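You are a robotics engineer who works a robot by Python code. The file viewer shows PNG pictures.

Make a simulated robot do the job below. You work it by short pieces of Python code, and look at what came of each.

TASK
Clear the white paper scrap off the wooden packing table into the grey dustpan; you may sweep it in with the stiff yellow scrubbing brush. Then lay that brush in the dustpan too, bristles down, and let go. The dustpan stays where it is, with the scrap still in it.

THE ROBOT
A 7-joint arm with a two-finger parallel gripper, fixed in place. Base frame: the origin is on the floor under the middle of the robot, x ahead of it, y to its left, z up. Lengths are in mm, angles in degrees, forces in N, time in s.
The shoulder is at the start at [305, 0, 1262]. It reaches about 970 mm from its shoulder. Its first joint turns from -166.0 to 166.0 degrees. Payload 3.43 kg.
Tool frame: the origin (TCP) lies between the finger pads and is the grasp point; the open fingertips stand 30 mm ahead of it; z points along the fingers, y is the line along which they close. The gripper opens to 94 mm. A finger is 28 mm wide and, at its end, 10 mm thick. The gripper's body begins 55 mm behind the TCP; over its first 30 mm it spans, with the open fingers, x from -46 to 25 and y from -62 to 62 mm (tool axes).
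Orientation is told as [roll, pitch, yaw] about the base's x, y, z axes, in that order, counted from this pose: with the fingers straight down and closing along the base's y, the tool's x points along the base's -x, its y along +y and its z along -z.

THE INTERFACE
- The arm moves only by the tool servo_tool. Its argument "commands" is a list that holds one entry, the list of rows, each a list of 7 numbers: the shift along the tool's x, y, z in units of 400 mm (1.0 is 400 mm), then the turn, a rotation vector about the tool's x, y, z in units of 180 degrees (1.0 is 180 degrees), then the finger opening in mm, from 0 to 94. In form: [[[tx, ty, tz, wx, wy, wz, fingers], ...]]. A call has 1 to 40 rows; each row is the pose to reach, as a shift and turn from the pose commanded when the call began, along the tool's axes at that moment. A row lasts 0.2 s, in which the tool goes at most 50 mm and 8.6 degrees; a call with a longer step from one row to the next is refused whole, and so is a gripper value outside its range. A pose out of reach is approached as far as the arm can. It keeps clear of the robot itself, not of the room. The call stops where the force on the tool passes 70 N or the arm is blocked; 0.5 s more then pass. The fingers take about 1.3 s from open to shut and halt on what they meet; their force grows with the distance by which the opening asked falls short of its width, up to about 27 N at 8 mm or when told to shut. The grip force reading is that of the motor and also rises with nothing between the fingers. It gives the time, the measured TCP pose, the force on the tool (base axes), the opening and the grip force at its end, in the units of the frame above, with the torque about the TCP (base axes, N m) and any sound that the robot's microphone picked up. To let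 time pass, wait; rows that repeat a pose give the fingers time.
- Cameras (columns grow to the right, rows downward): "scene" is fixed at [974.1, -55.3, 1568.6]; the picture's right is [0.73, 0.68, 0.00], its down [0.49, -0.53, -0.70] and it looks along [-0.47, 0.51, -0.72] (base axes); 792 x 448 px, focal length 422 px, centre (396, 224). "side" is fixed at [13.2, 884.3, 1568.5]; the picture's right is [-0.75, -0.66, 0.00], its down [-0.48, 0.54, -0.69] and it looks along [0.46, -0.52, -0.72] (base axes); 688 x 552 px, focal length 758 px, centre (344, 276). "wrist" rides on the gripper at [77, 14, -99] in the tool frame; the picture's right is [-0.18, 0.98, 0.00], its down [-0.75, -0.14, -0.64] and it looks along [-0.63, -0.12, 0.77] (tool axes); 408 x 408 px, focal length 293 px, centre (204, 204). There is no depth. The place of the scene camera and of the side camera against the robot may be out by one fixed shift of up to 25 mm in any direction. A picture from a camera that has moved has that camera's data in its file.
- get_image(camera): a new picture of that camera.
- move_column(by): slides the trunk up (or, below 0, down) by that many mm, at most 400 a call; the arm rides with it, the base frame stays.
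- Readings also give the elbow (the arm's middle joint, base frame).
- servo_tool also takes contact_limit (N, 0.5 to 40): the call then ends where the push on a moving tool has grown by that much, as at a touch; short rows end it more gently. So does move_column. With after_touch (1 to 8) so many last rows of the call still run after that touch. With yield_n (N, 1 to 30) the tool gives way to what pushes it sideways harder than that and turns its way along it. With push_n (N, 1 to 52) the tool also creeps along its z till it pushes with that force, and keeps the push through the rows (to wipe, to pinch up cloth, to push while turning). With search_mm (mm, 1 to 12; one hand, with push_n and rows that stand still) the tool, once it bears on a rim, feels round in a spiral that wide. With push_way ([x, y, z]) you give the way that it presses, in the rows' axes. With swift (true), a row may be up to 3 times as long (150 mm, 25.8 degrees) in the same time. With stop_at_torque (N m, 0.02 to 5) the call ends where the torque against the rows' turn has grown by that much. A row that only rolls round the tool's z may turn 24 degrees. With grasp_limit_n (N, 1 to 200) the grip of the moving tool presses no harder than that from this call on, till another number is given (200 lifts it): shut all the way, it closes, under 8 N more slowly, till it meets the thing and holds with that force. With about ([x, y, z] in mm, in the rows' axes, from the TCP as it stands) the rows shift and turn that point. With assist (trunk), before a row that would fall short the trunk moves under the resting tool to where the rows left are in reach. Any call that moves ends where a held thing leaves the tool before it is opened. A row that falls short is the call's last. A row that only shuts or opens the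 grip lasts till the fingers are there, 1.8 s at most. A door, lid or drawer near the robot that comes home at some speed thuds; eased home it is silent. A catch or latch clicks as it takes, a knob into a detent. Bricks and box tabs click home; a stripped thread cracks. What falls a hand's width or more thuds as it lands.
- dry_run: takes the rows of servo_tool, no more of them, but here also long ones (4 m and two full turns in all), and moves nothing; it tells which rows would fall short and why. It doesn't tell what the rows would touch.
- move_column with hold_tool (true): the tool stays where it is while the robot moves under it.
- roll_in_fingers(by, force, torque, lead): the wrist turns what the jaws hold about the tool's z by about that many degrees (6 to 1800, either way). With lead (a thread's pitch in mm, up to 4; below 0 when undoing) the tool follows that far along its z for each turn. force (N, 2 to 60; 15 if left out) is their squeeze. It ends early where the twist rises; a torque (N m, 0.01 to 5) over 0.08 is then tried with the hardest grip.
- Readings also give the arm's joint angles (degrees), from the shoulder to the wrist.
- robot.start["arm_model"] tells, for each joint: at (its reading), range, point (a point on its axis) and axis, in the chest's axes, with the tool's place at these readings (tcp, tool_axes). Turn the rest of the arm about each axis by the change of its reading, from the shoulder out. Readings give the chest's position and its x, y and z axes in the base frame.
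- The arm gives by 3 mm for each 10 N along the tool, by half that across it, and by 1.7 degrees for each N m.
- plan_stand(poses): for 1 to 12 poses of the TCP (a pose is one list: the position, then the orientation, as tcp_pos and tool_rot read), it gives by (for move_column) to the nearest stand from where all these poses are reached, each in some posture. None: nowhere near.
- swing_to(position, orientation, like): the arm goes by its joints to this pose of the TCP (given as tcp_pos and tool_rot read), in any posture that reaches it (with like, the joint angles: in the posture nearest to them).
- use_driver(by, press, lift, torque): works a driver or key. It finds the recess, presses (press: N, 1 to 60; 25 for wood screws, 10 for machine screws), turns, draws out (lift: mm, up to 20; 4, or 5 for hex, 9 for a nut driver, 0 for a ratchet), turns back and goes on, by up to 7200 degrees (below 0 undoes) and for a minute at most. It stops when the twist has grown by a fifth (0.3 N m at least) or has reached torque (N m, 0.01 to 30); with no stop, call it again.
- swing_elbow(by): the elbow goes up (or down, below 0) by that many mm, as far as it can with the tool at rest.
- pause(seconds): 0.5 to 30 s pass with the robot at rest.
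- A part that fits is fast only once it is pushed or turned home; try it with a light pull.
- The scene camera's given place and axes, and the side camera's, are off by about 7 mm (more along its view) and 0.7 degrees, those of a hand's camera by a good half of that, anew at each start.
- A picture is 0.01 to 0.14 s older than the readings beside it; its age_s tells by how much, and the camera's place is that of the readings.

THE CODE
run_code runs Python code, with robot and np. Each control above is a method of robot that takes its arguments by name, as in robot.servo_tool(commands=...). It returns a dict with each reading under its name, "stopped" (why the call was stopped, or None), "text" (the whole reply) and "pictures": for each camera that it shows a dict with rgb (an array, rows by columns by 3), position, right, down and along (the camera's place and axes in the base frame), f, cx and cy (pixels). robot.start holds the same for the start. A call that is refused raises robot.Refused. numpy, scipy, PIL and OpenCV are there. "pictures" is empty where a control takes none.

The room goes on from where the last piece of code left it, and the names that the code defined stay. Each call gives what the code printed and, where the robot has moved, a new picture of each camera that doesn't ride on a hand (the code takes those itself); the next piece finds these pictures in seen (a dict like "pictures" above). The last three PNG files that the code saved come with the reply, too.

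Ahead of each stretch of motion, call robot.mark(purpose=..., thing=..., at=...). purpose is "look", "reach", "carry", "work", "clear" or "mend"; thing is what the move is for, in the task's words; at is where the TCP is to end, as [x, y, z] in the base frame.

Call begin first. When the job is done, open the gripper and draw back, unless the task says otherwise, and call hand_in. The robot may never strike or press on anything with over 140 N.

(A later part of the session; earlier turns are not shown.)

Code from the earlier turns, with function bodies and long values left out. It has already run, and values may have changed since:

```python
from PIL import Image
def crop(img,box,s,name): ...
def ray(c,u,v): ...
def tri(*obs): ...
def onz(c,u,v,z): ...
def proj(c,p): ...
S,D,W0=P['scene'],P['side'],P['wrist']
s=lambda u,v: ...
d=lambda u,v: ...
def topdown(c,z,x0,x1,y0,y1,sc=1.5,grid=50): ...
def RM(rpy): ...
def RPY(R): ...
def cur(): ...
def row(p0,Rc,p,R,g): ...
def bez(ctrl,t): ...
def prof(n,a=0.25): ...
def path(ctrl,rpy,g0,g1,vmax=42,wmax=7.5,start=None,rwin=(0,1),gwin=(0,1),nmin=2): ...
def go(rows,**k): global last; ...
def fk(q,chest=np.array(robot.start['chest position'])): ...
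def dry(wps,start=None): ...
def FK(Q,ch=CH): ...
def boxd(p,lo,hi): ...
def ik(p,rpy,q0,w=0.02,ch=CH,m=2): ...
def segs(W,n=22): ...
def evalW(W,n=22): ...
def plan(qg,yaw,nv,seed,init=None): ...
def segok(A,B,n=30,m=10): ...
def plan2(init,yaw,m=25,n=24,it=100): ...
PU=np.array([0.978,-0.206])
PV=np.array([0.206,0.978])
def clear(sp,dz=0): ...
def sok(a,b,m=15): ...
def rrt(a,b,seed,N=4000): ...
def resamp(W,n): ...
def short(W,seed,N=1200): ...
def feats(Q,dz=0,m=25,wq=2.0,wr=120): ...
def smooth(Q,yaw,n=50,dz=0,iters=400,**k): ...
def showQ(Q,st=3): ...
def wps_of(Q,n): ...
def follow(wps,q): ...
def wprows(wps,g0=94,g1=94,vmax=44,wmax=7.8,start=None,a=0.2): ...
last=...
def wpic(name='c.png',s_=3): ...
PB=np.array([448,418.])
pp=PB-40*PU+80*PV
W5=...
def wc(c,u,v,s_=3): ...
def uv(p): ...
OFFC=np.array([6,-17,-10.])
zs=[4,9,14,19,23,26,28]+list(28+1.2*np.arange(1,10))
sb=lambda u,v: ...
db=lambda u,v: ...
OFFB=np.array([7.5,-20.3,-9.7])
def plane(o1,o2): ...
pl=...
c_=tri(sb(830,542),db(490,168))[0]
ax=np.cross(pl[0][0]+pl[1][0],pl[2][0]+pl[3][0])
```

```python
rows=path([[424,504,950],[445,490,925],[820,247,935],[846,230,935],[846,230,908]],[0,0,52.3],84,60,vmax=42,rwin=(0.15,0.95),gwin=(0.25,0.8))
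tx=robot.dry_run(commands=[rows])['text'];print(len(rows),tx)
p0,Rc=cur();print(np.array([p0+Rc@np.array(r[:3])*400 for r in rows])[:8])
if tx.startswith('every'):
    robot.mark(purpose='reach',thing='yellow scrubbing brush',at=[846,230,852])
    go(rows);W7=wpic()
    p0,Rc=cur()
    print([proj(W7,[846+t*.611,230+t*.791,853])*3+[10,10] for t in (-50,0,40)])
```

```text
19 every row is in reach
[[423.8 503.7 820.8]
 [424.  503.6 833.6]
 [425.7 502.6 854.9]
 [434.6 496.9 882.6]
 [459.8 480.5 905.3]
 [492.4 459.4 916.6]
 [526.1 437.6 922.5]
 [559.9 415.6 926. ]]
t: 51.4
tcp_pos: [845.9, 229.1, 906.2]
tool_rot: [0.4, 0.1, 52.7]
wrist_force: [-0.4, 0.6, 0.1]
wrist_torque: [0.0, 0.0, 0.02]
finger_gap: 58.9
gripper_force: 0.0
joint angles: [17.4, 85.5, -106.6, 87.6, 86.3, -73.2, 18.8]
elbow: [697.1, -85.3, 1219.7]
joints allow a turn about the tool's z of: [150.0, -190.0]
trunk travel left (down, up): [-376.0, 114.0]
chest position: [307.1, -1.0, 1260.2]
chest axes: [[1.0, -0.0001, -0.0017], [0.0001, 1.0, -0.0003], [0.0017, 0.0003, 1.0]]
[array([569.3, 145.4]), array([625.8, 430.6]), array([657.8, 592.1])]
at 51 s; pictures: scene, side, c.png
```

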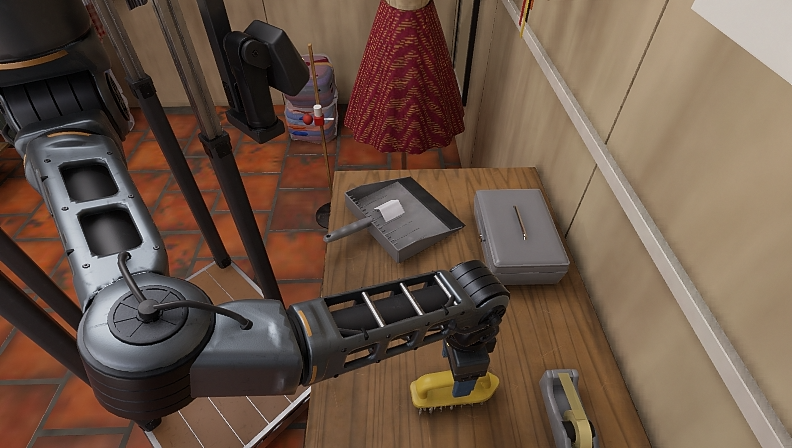

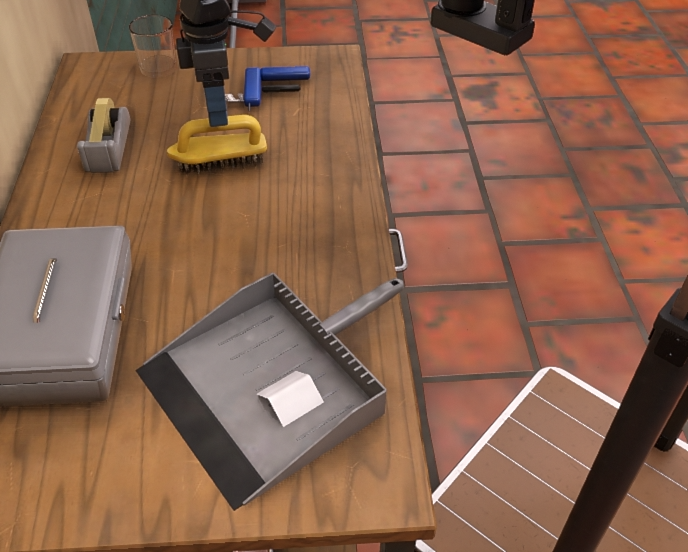

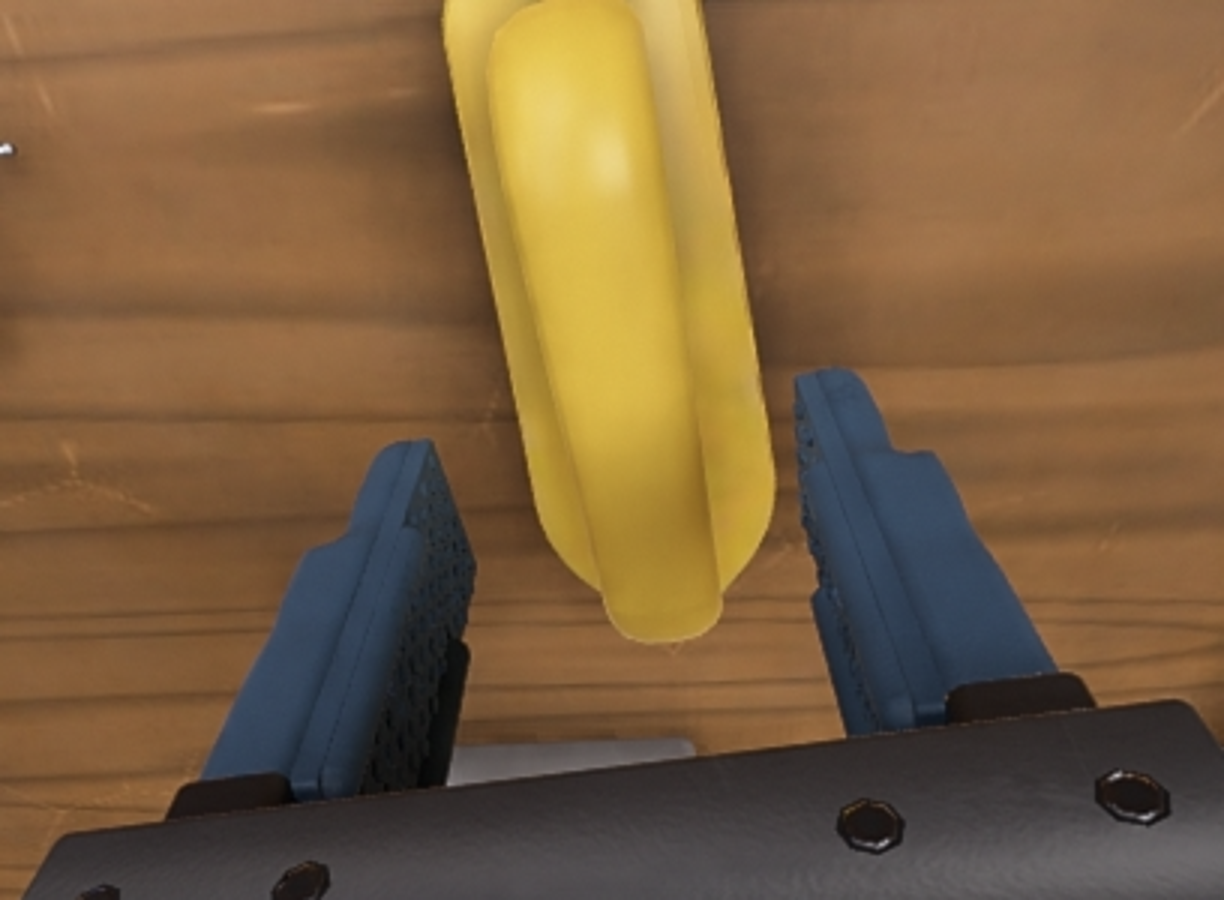

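```python
S2,D2=seen['scene'],seen['side']
rows=path([[845.5,230.8,853]],[0,0,52.3],60,60,vmax=16,start=(np.array([846,230,908.]),RM([0,0,52.3])))
rows+= [rows[-1][:6]+[0]]
go(rows);W8=wpic()
Dx=dict(D2);Dx['position']=D2['position']+OFFC;Sx=dict(S2);Sx['position']=S2['position']+OFFC
Image.fromarray(np.hstack([topdown(Sx,783,310,630,370,680,2.2),topdown(Dx,783,310,630,370,680,2.2)])).save('a.png')
crop(D2['rgb'],(100,90,440,530),3,'b.png')
```

```text
t: 54.6
tcp_pos: [846.6, 231.0, 848.9]
tool_rot: [0.3, -0.2, 52.3]
wrist_force: [0.2, -0.2, -0.4]
wrist_torque: [-0.06, 0.07, 0.02]
finger_gap: 30.2
gripper_force: 27.2
joint angles: [15.7, 80.8, -109.4, 83.1, 82.9, -69.5, 17.9]
elbow: [697.6, -72.1, 1184.2]
joints allow a turn about the tool's z of: [230.0, -190.0]
trunk travel left (down, up): [-376.0, 114.0]
chest position: [307.1, -1.0, 1260.4]
chest axes: [[1.0, 0.0, -0.0017], [0.0, 1.0, -0.0003], [0.0017, 0.0003, 1.0]]
at 55 s; pictures: scene, side, c.png, a.png, b.png
```

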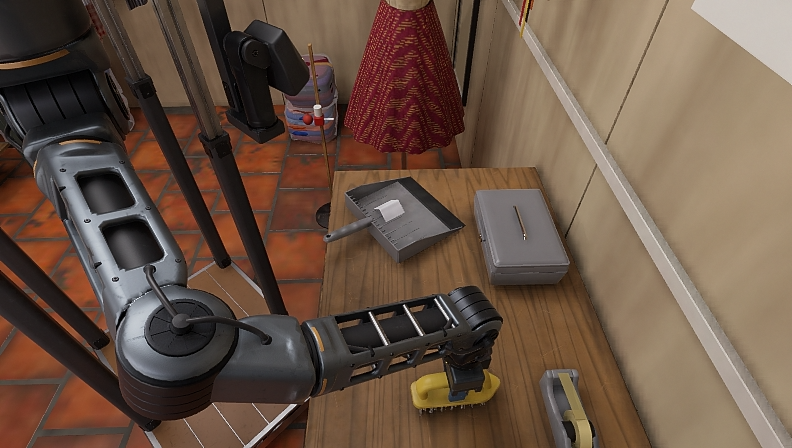

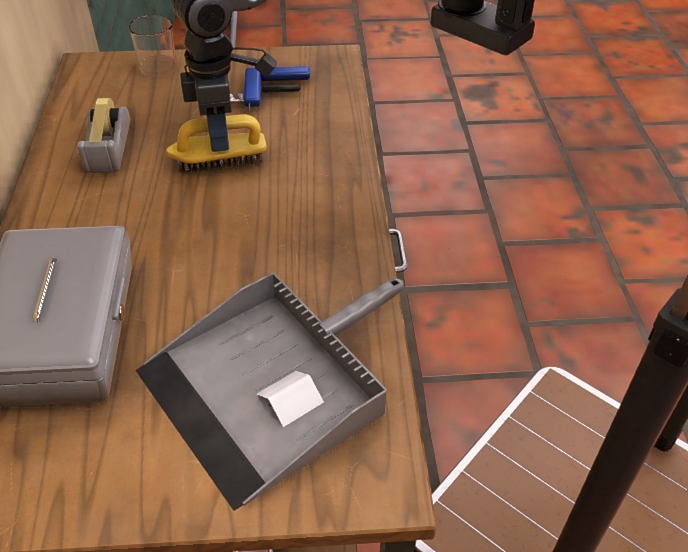

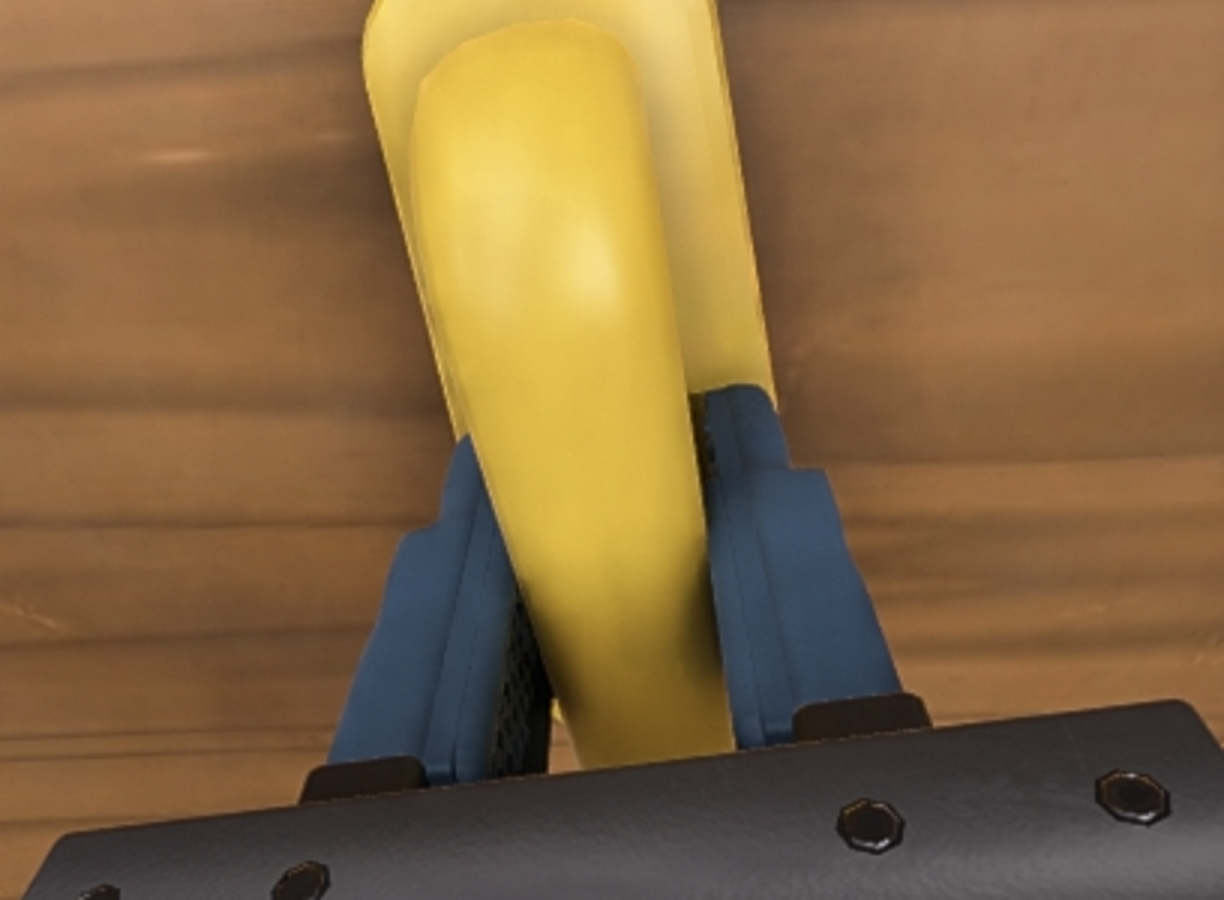

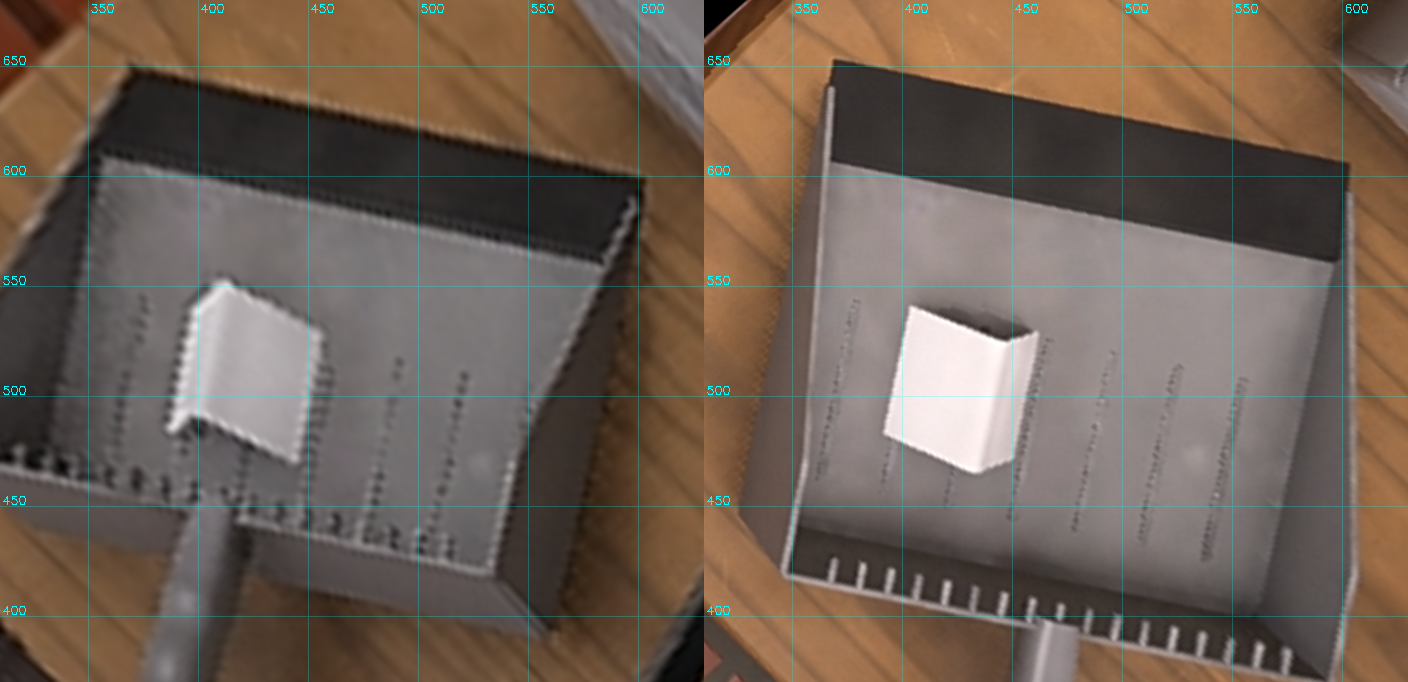

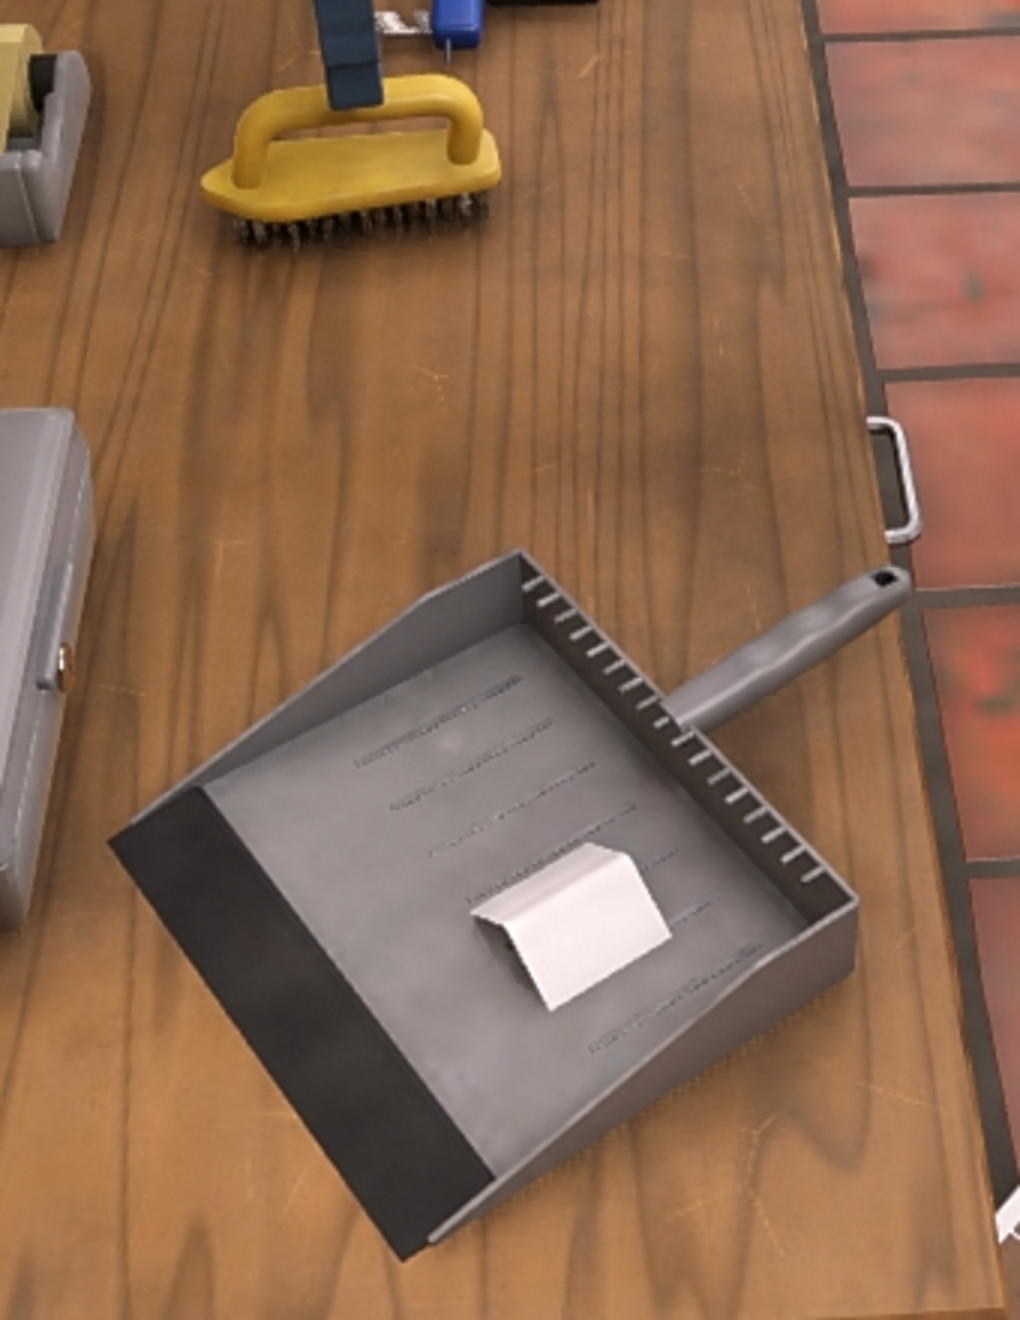

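```python
pb=PB+47*PU+93*PV
rows=path([[846,231,965],[825,248,945],[pb[0]+20,pb[1]-16,938],[pb[0],pb[1],945],[pb[0],pb[1],910]],[0,0,78.2],0,0,vmax=34,rwin=(0.08,0.85))
tx=robot.dry_run(commands=[rows])['text'];print(len(rows),tx)
if tx.startswith('every'):
    robot.mark(purpose='carry',thing='yellow scrubbing brush',at=[float(pb[0]),float(pb[1]),855])
    go(rows);W9=wpic();print(uv(np.array(last['tcp_pos'])))
    c=robot.get_image(camera='side')['pictures']['side'];crop(c['rgb'],(120,220,420,520),4,'a.png')
    c=robot.get_image(camera='scene')['pictures']['scene'];crop(c['rgb'],(320,140,500,290),6,'b.png')
```

```text
20 every row is in reach
t: 59.5
tcp_pos: [512.1, 498.2, 909.8]
tool_rot: [-0.2, 0.3, 77.9]
wrist_force: [0.5, -0.4, -1.1]
wrist_torque: [0.02, -0.01, 0.04]
finger_gap: 30.2
gripper_force: 26.5
joint angles: [-22.1, 83.3, -104.5, 98.2, 81.1, -77.1, 44.1]
elbow: [662.2, 185.7, 1204.4]
joints allow a turn about the tool's z of: [130.0, -210.0]
trunk travel left (down, up): [-376.0, 114.0]
chest position: [307.4, 0.5, 1259.9]
chest axes: [[1.0, 0.0, -0.0015], [0.0, 1.0, -0.001], [0.0015, 0.001, 1.0]]
[ 46.2  91.6 909.8]
at 60 s; pictures: scene, side, c.png, a.png, b.png
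```

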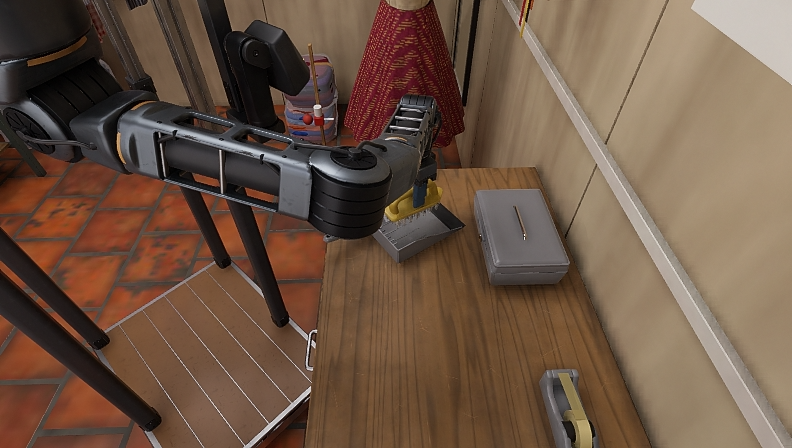

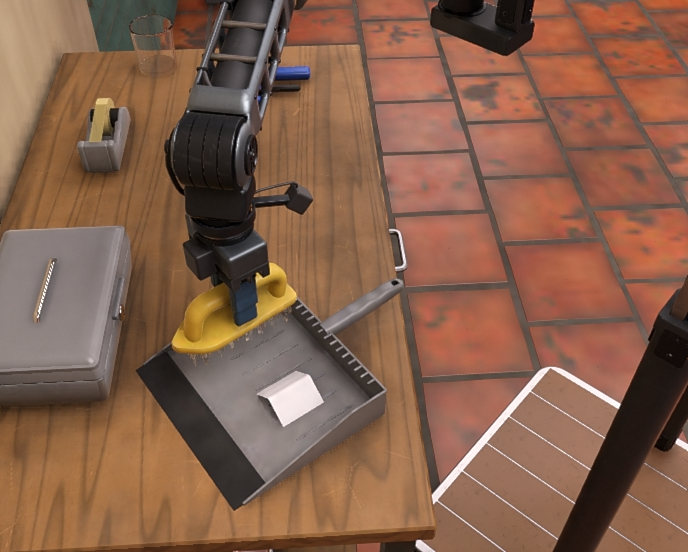

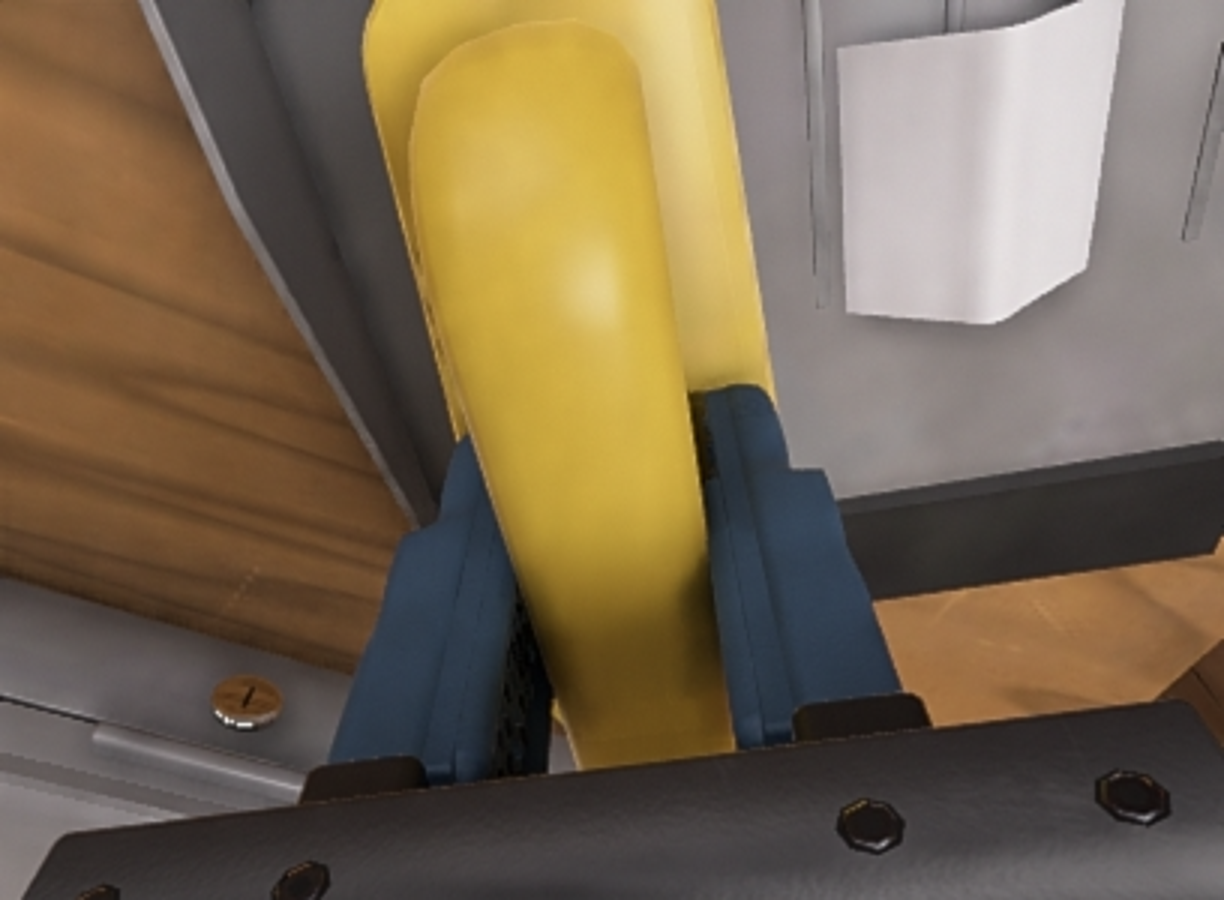

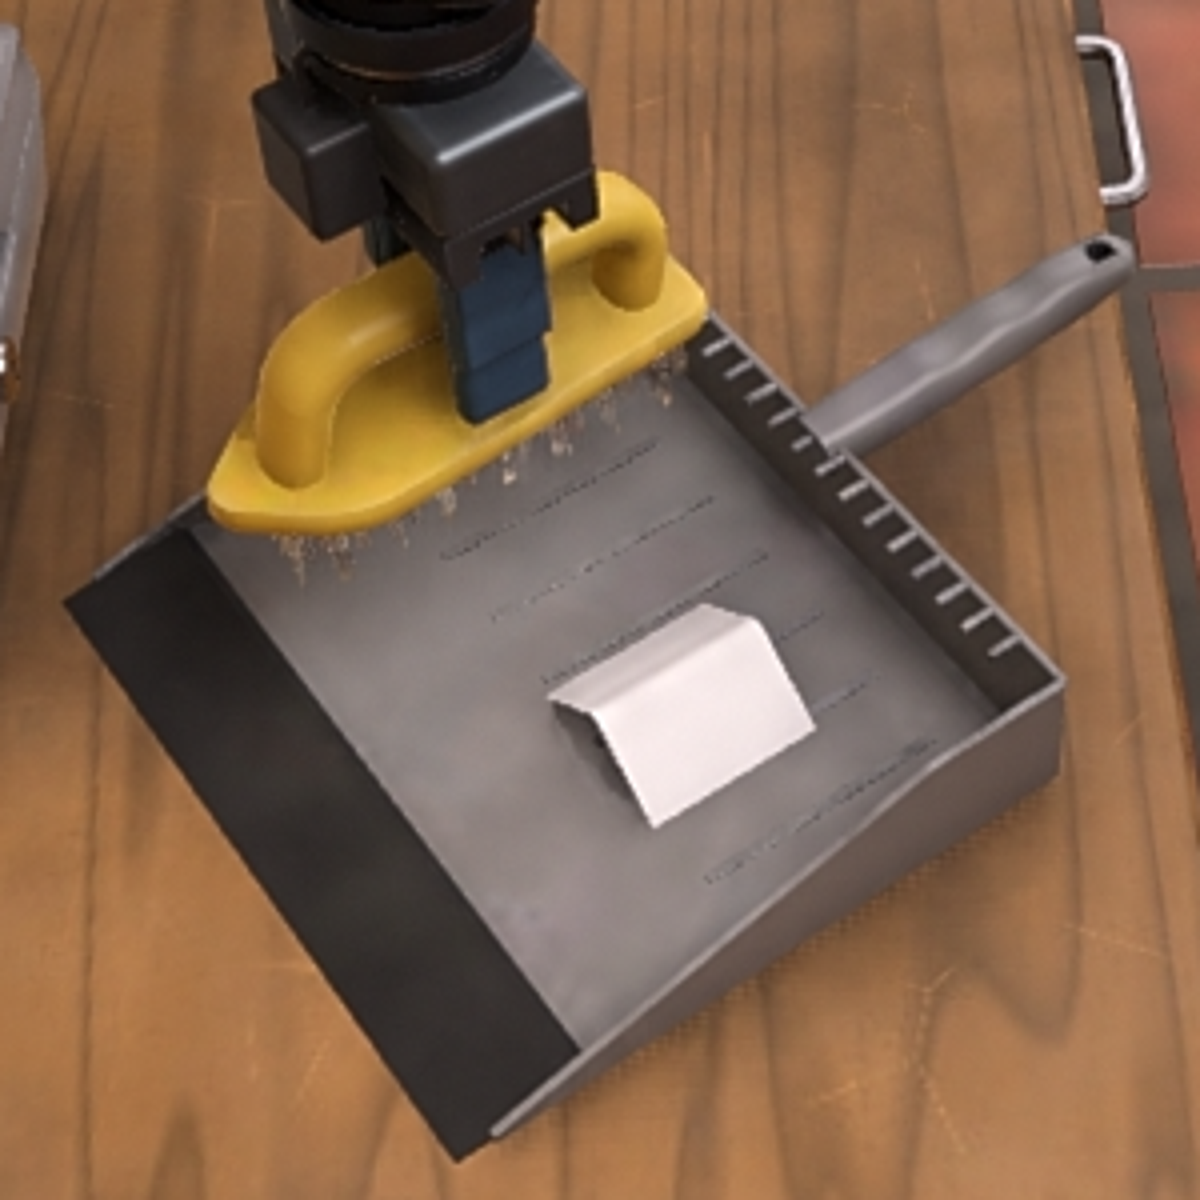

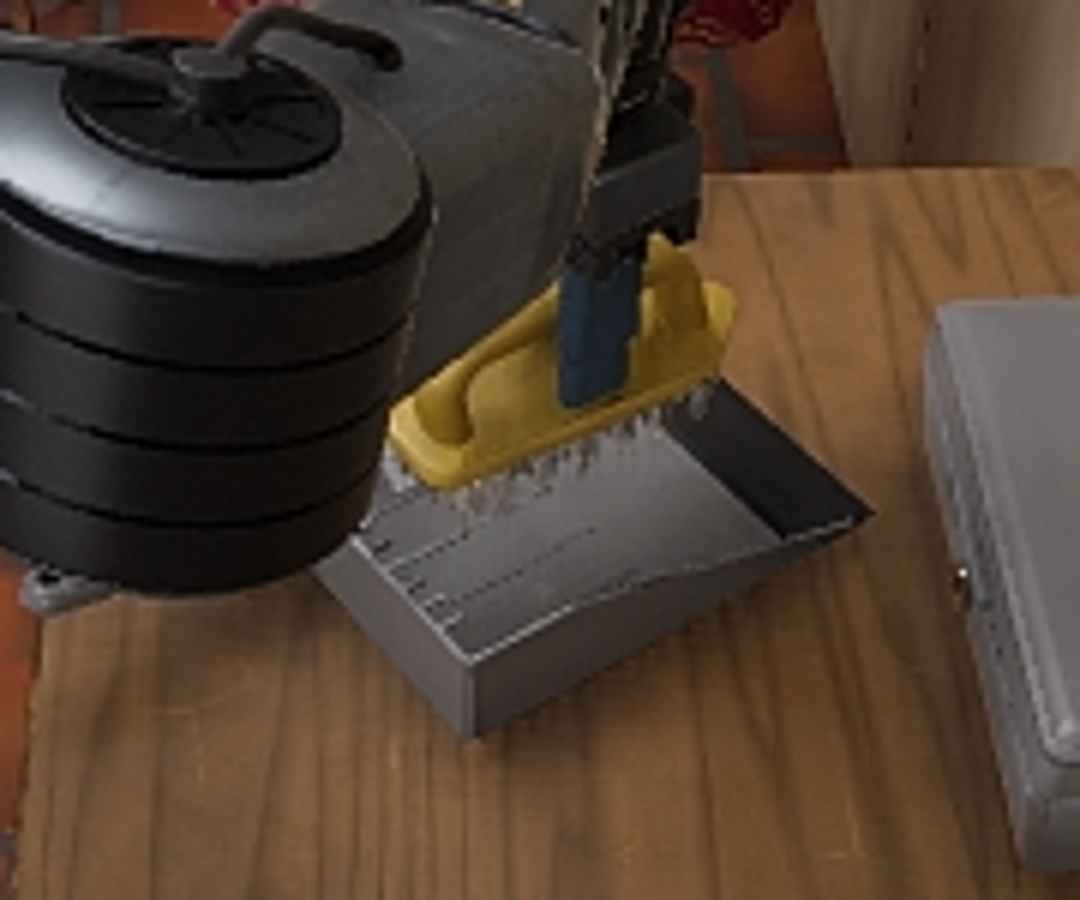

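```python
zs=list(np.arange(5,46,5))+[48.5,51]+list(51+1.3*np.arange(1,10))
go([[0,0,z/400,0,-2*min(1,z/45)/180,0,0] for z in zs],contact_limit=2.5)
print(uv(np.array(last['tcp_pos'])))
W10=wpic()
c=robot.get_image(camera='side')['pictures']['side'];crop(c['rgb'],(120,220,420,520),4,'a.png')
```

```text
t: 63.4
tcp_pos: [511.9, 497.7, 853.1]
tool_rot: [0.1, -1.6, 78.0]
wrist_force: [0.5, -1.1, -1.6]
wrist_torque: [0.0, 0.02, -0.04]
finger_gap: 30.2
gripper_force: 27.3
joint angles: [-22.1, 78.7, -108.1, 95.7, 75.3, -72.3, 43.8]
elbow: [654.7, 182.0, 1170.5]
joints allow a turn about the tool's z of: [160.0, -210.0]
trunk travel left (down, up): [-376.0, 114.0]
chest position: [307.4, 0.5, 1260.2]
chest axes: [[1.0, 0.0, -0.0015], [0.0, 1.0, -0.001], [0.0015, 0.001, 1.0]]
stopped in row 17: the force on the tool changed by as much as was asked; the commanded pose now lies on the row's line, as far along as the tool got
[ 46.1  91.1 853.1]
at 63 s; pictures: scene, side, c.png, a.png
```

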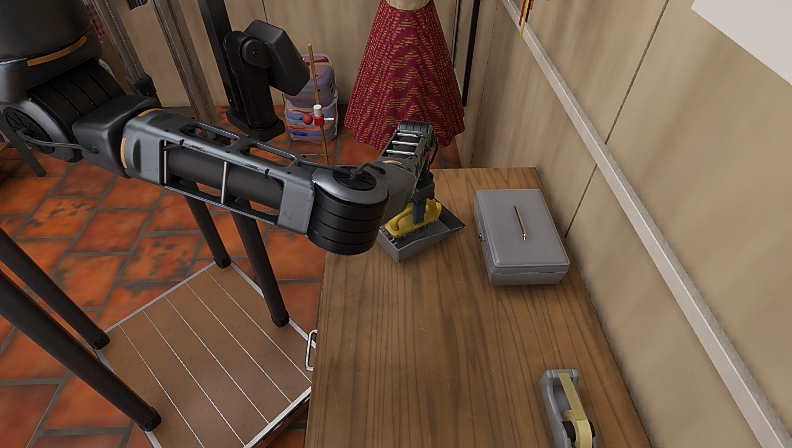

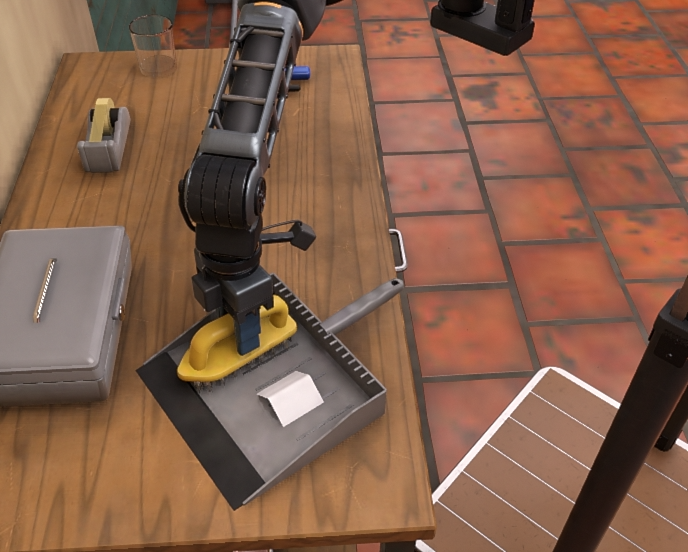

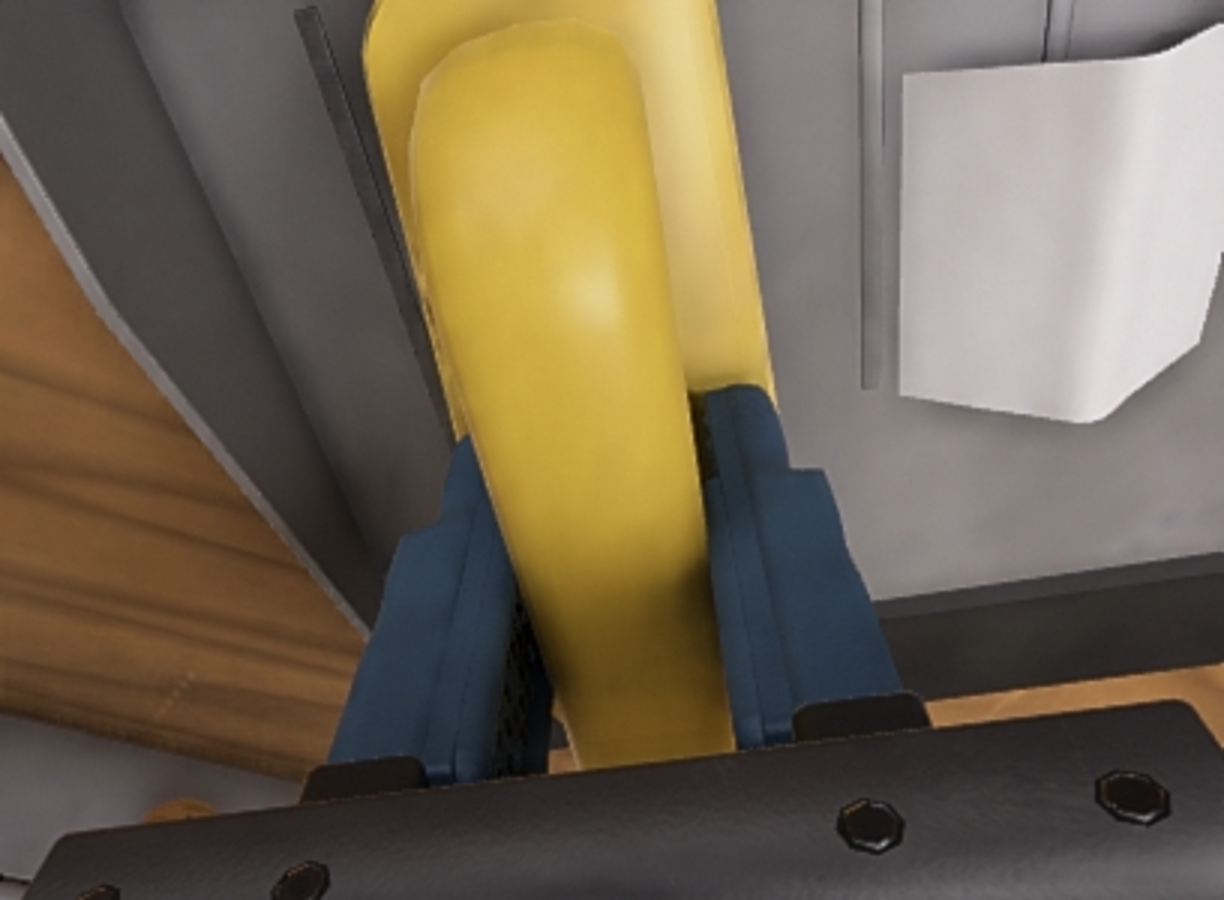

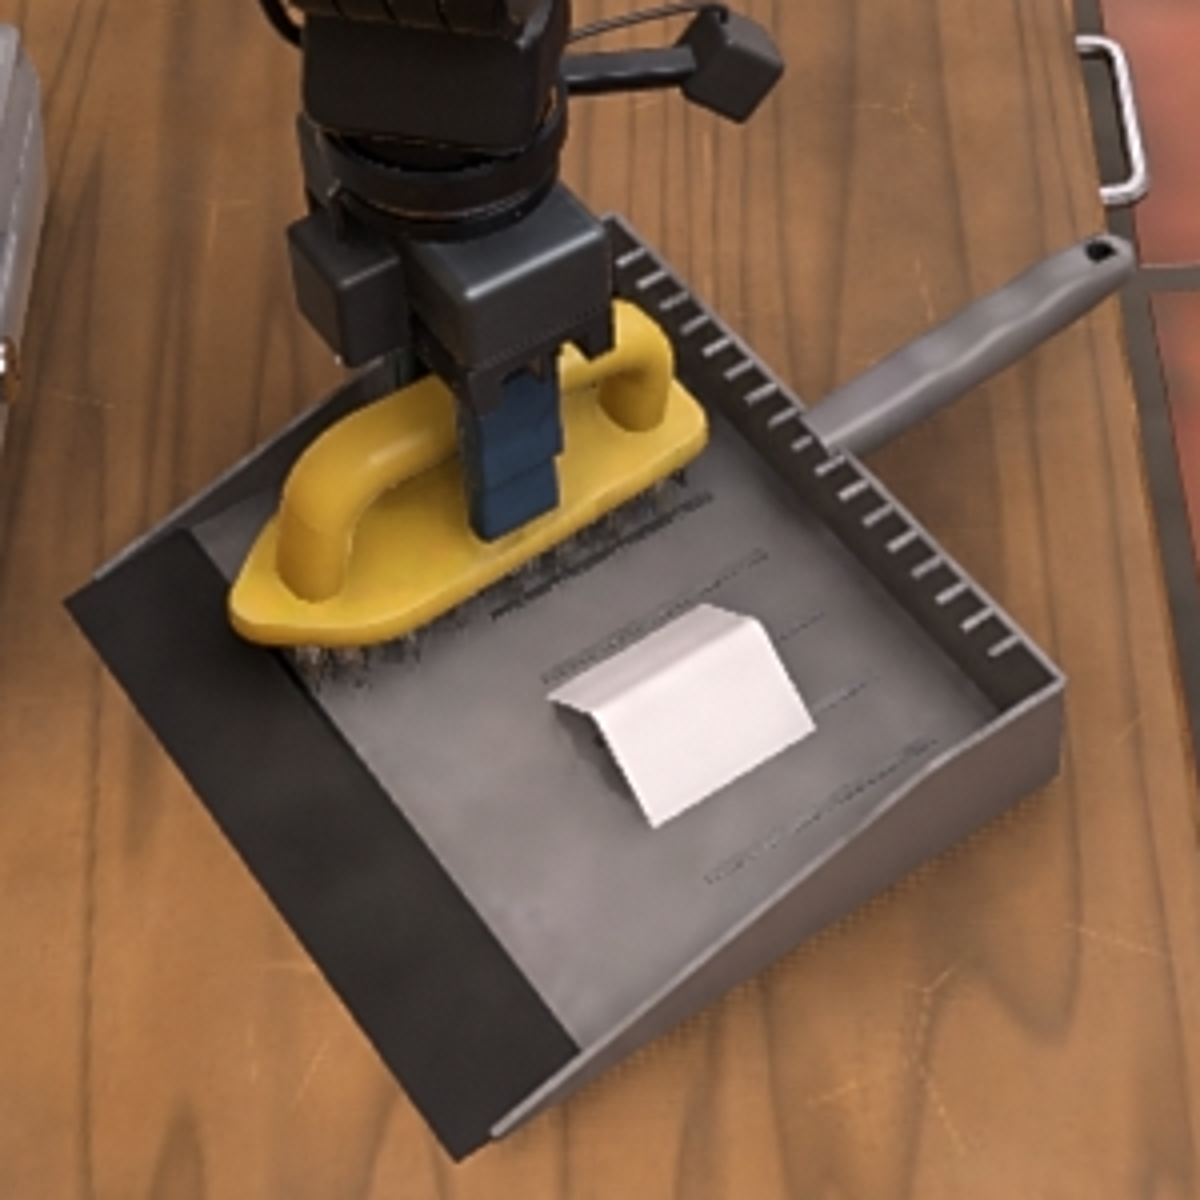

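```python
rows=[[0,0,0.7/400,0,0,0,0],[0,0,0.7/400,0,0,0,66]]+path([[512,498,960],[512,498,975],[630,380,985]],[0,0,78],66,90,vmax=32,gwin=(0.3,0.8))
tx=robot.dry_run(commands=[rows])['text'];print(len(rows),tx)
if tx.startswith('every'):
    robot.mark(purpose='clear',thing='yellow scrubbing brush',at=[630,380,985])
    go(rows)
    D3=robot.get_image(camera='side')['pictures']['side'];crop(D3['rgb'],(120,220,420,520),4,'a.png')
    S3=robot.get_image(camera='scene')['pictures']['scene'];crop(S3['rgb'],(320,140,500,290),6,'b.png')
    W11=wpic()
    print(onz(D,120+457/4,220+1161/4,790)-onz(*d(393,1253),790),onz(D,120+65/4,220+603/4,790)-onz(*d(101,835),790))
```

```text
13 every row is in reach
t: 67.0
tcp_pos: [630.7, 379.3, 986.1]
tool_rot: [-0.1, -0.1, 78.0]
wrist_force: [0.6, -0.4, 0.0]
wrist_torque: [0.0, 0.01, 0.0]
finger_gap: 90.0
gripper_force: 0.1
joint angles: [0.7, 90.3, -100.6, 109.9, 86.4, -80.0, 31.3]
elbow: [708.9, 34.8, 1254.5]
joints allow a turn about the tool's z of: [140.0, -200.0]
trunk travel left (down, up): [-376.0, 114.0]
chest position: [307.3, 1.3, 1259.7]
chest axes: [[1.0, -0.0001, -0.0016], [0.0001, 1.0, -0.0007], [0.0016, 0.0007, 1.0]]
[-4.9 -0.3  0. ] [-5.6  0.2  0. ]
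at 67 s; pictures: scene, side, a.png, b.png, c.png
```

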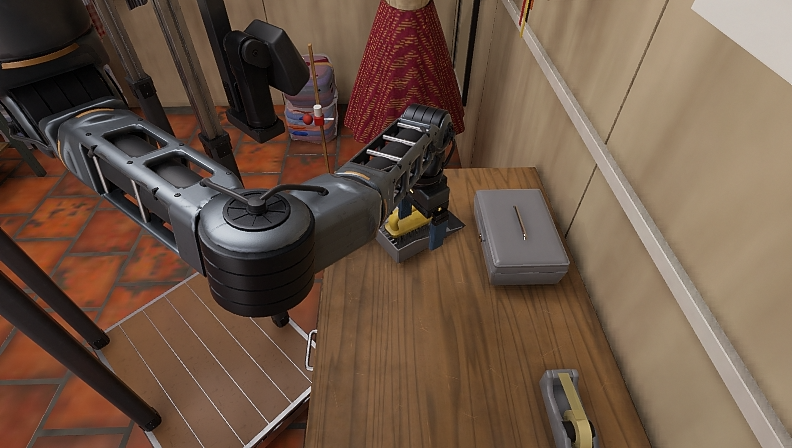

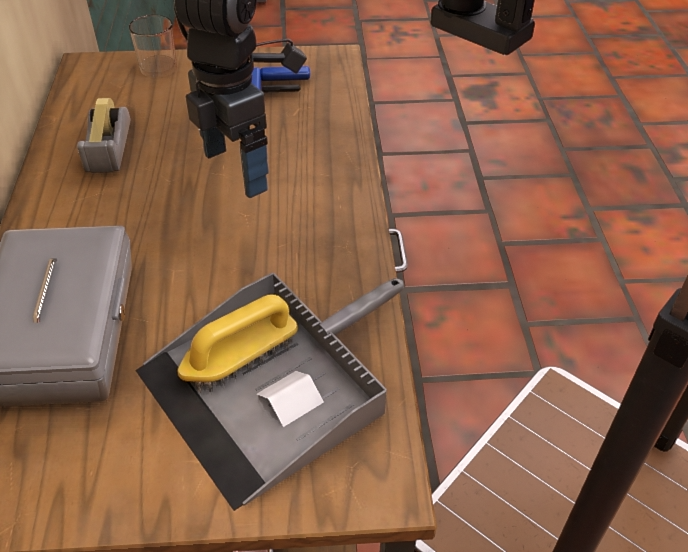

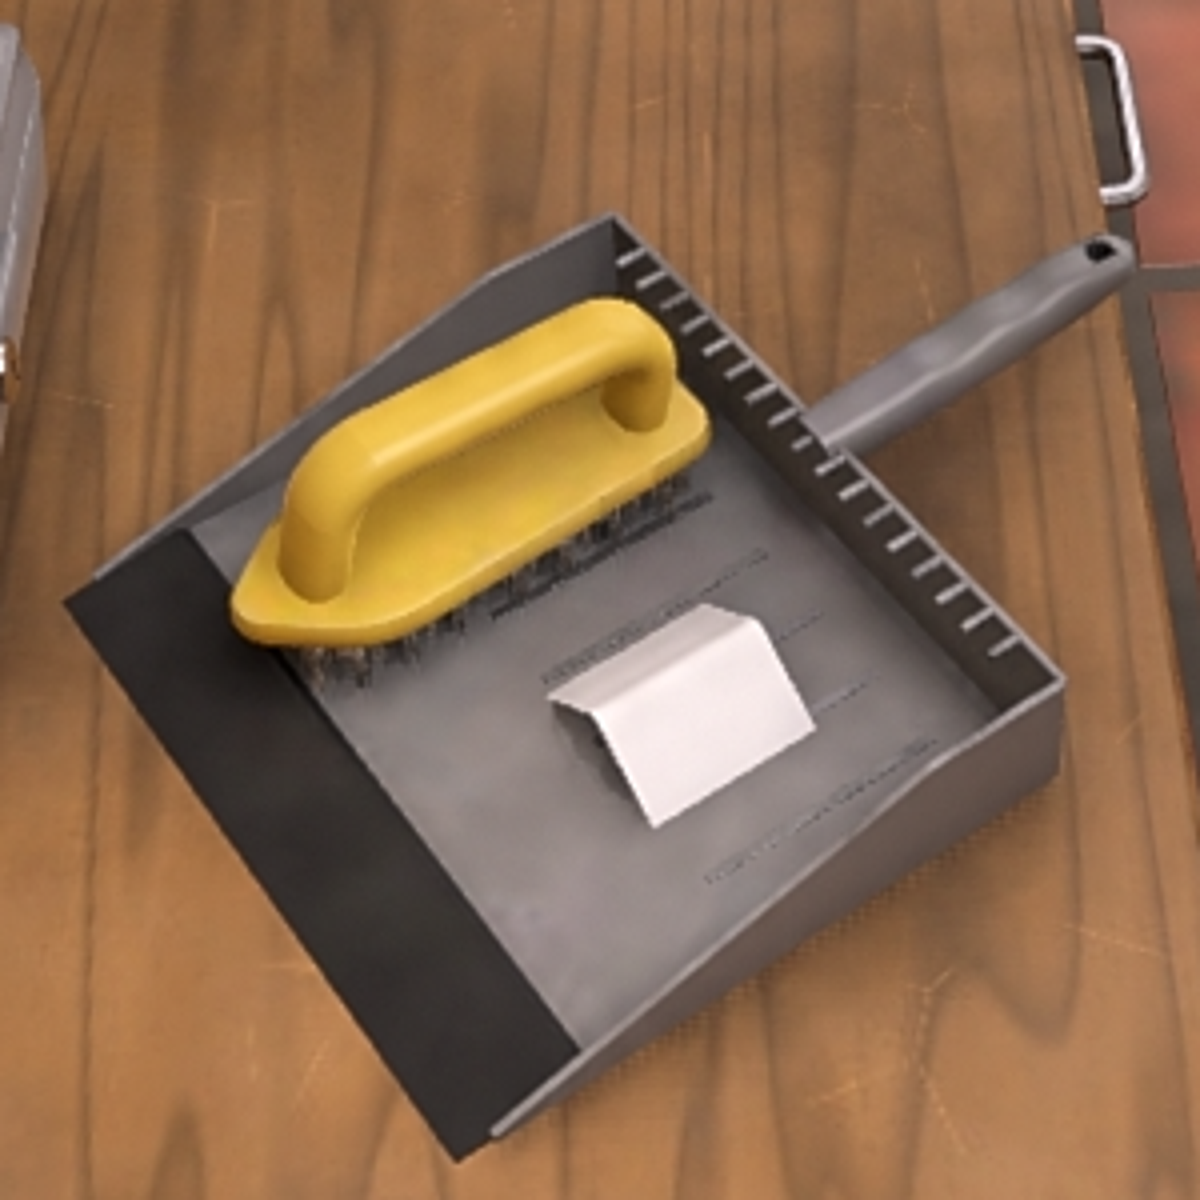

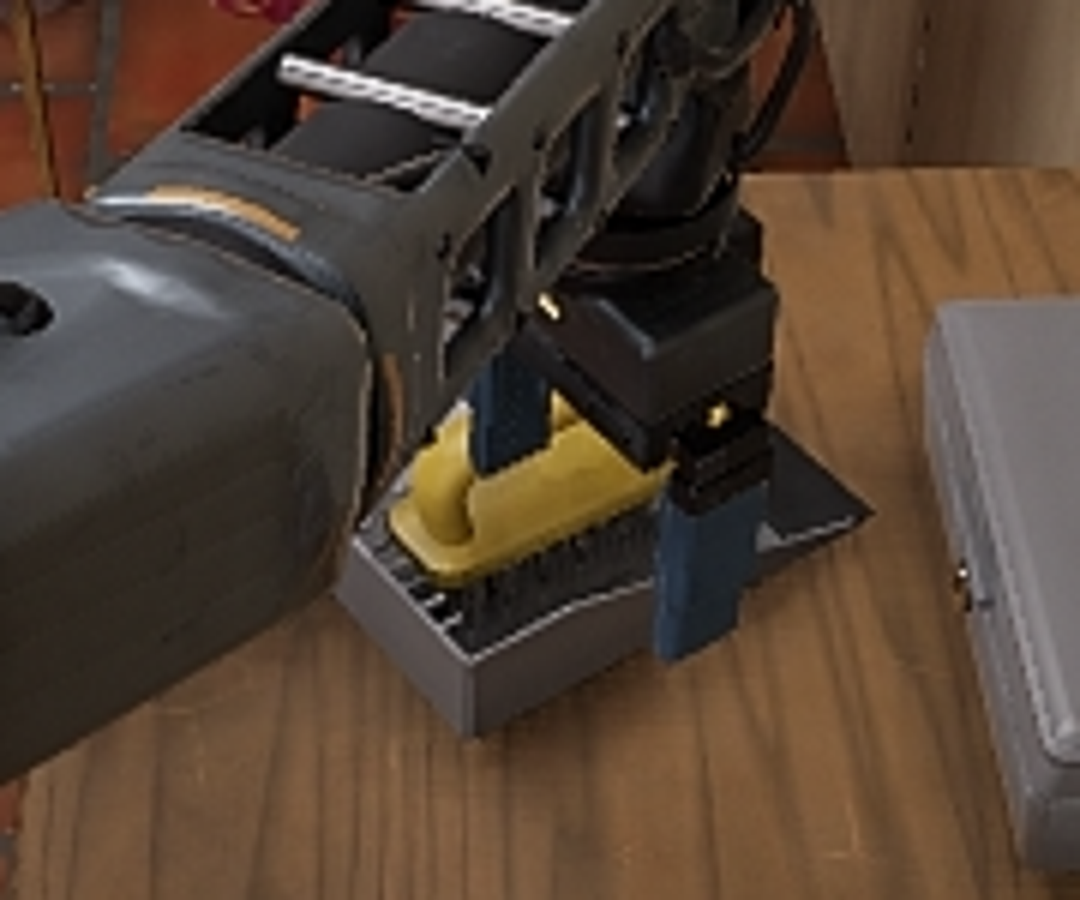

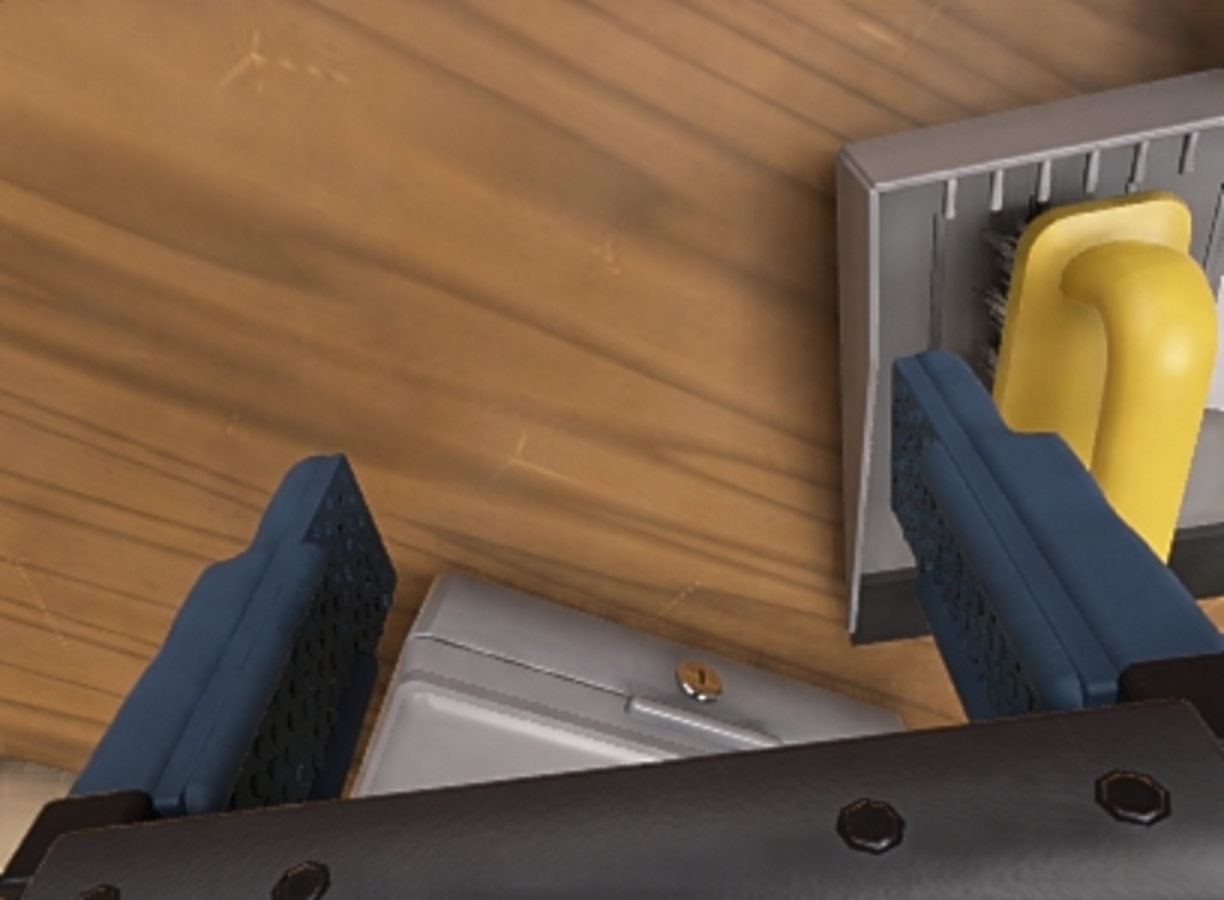

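Request:
hand_in()

```text
Handed in.
```

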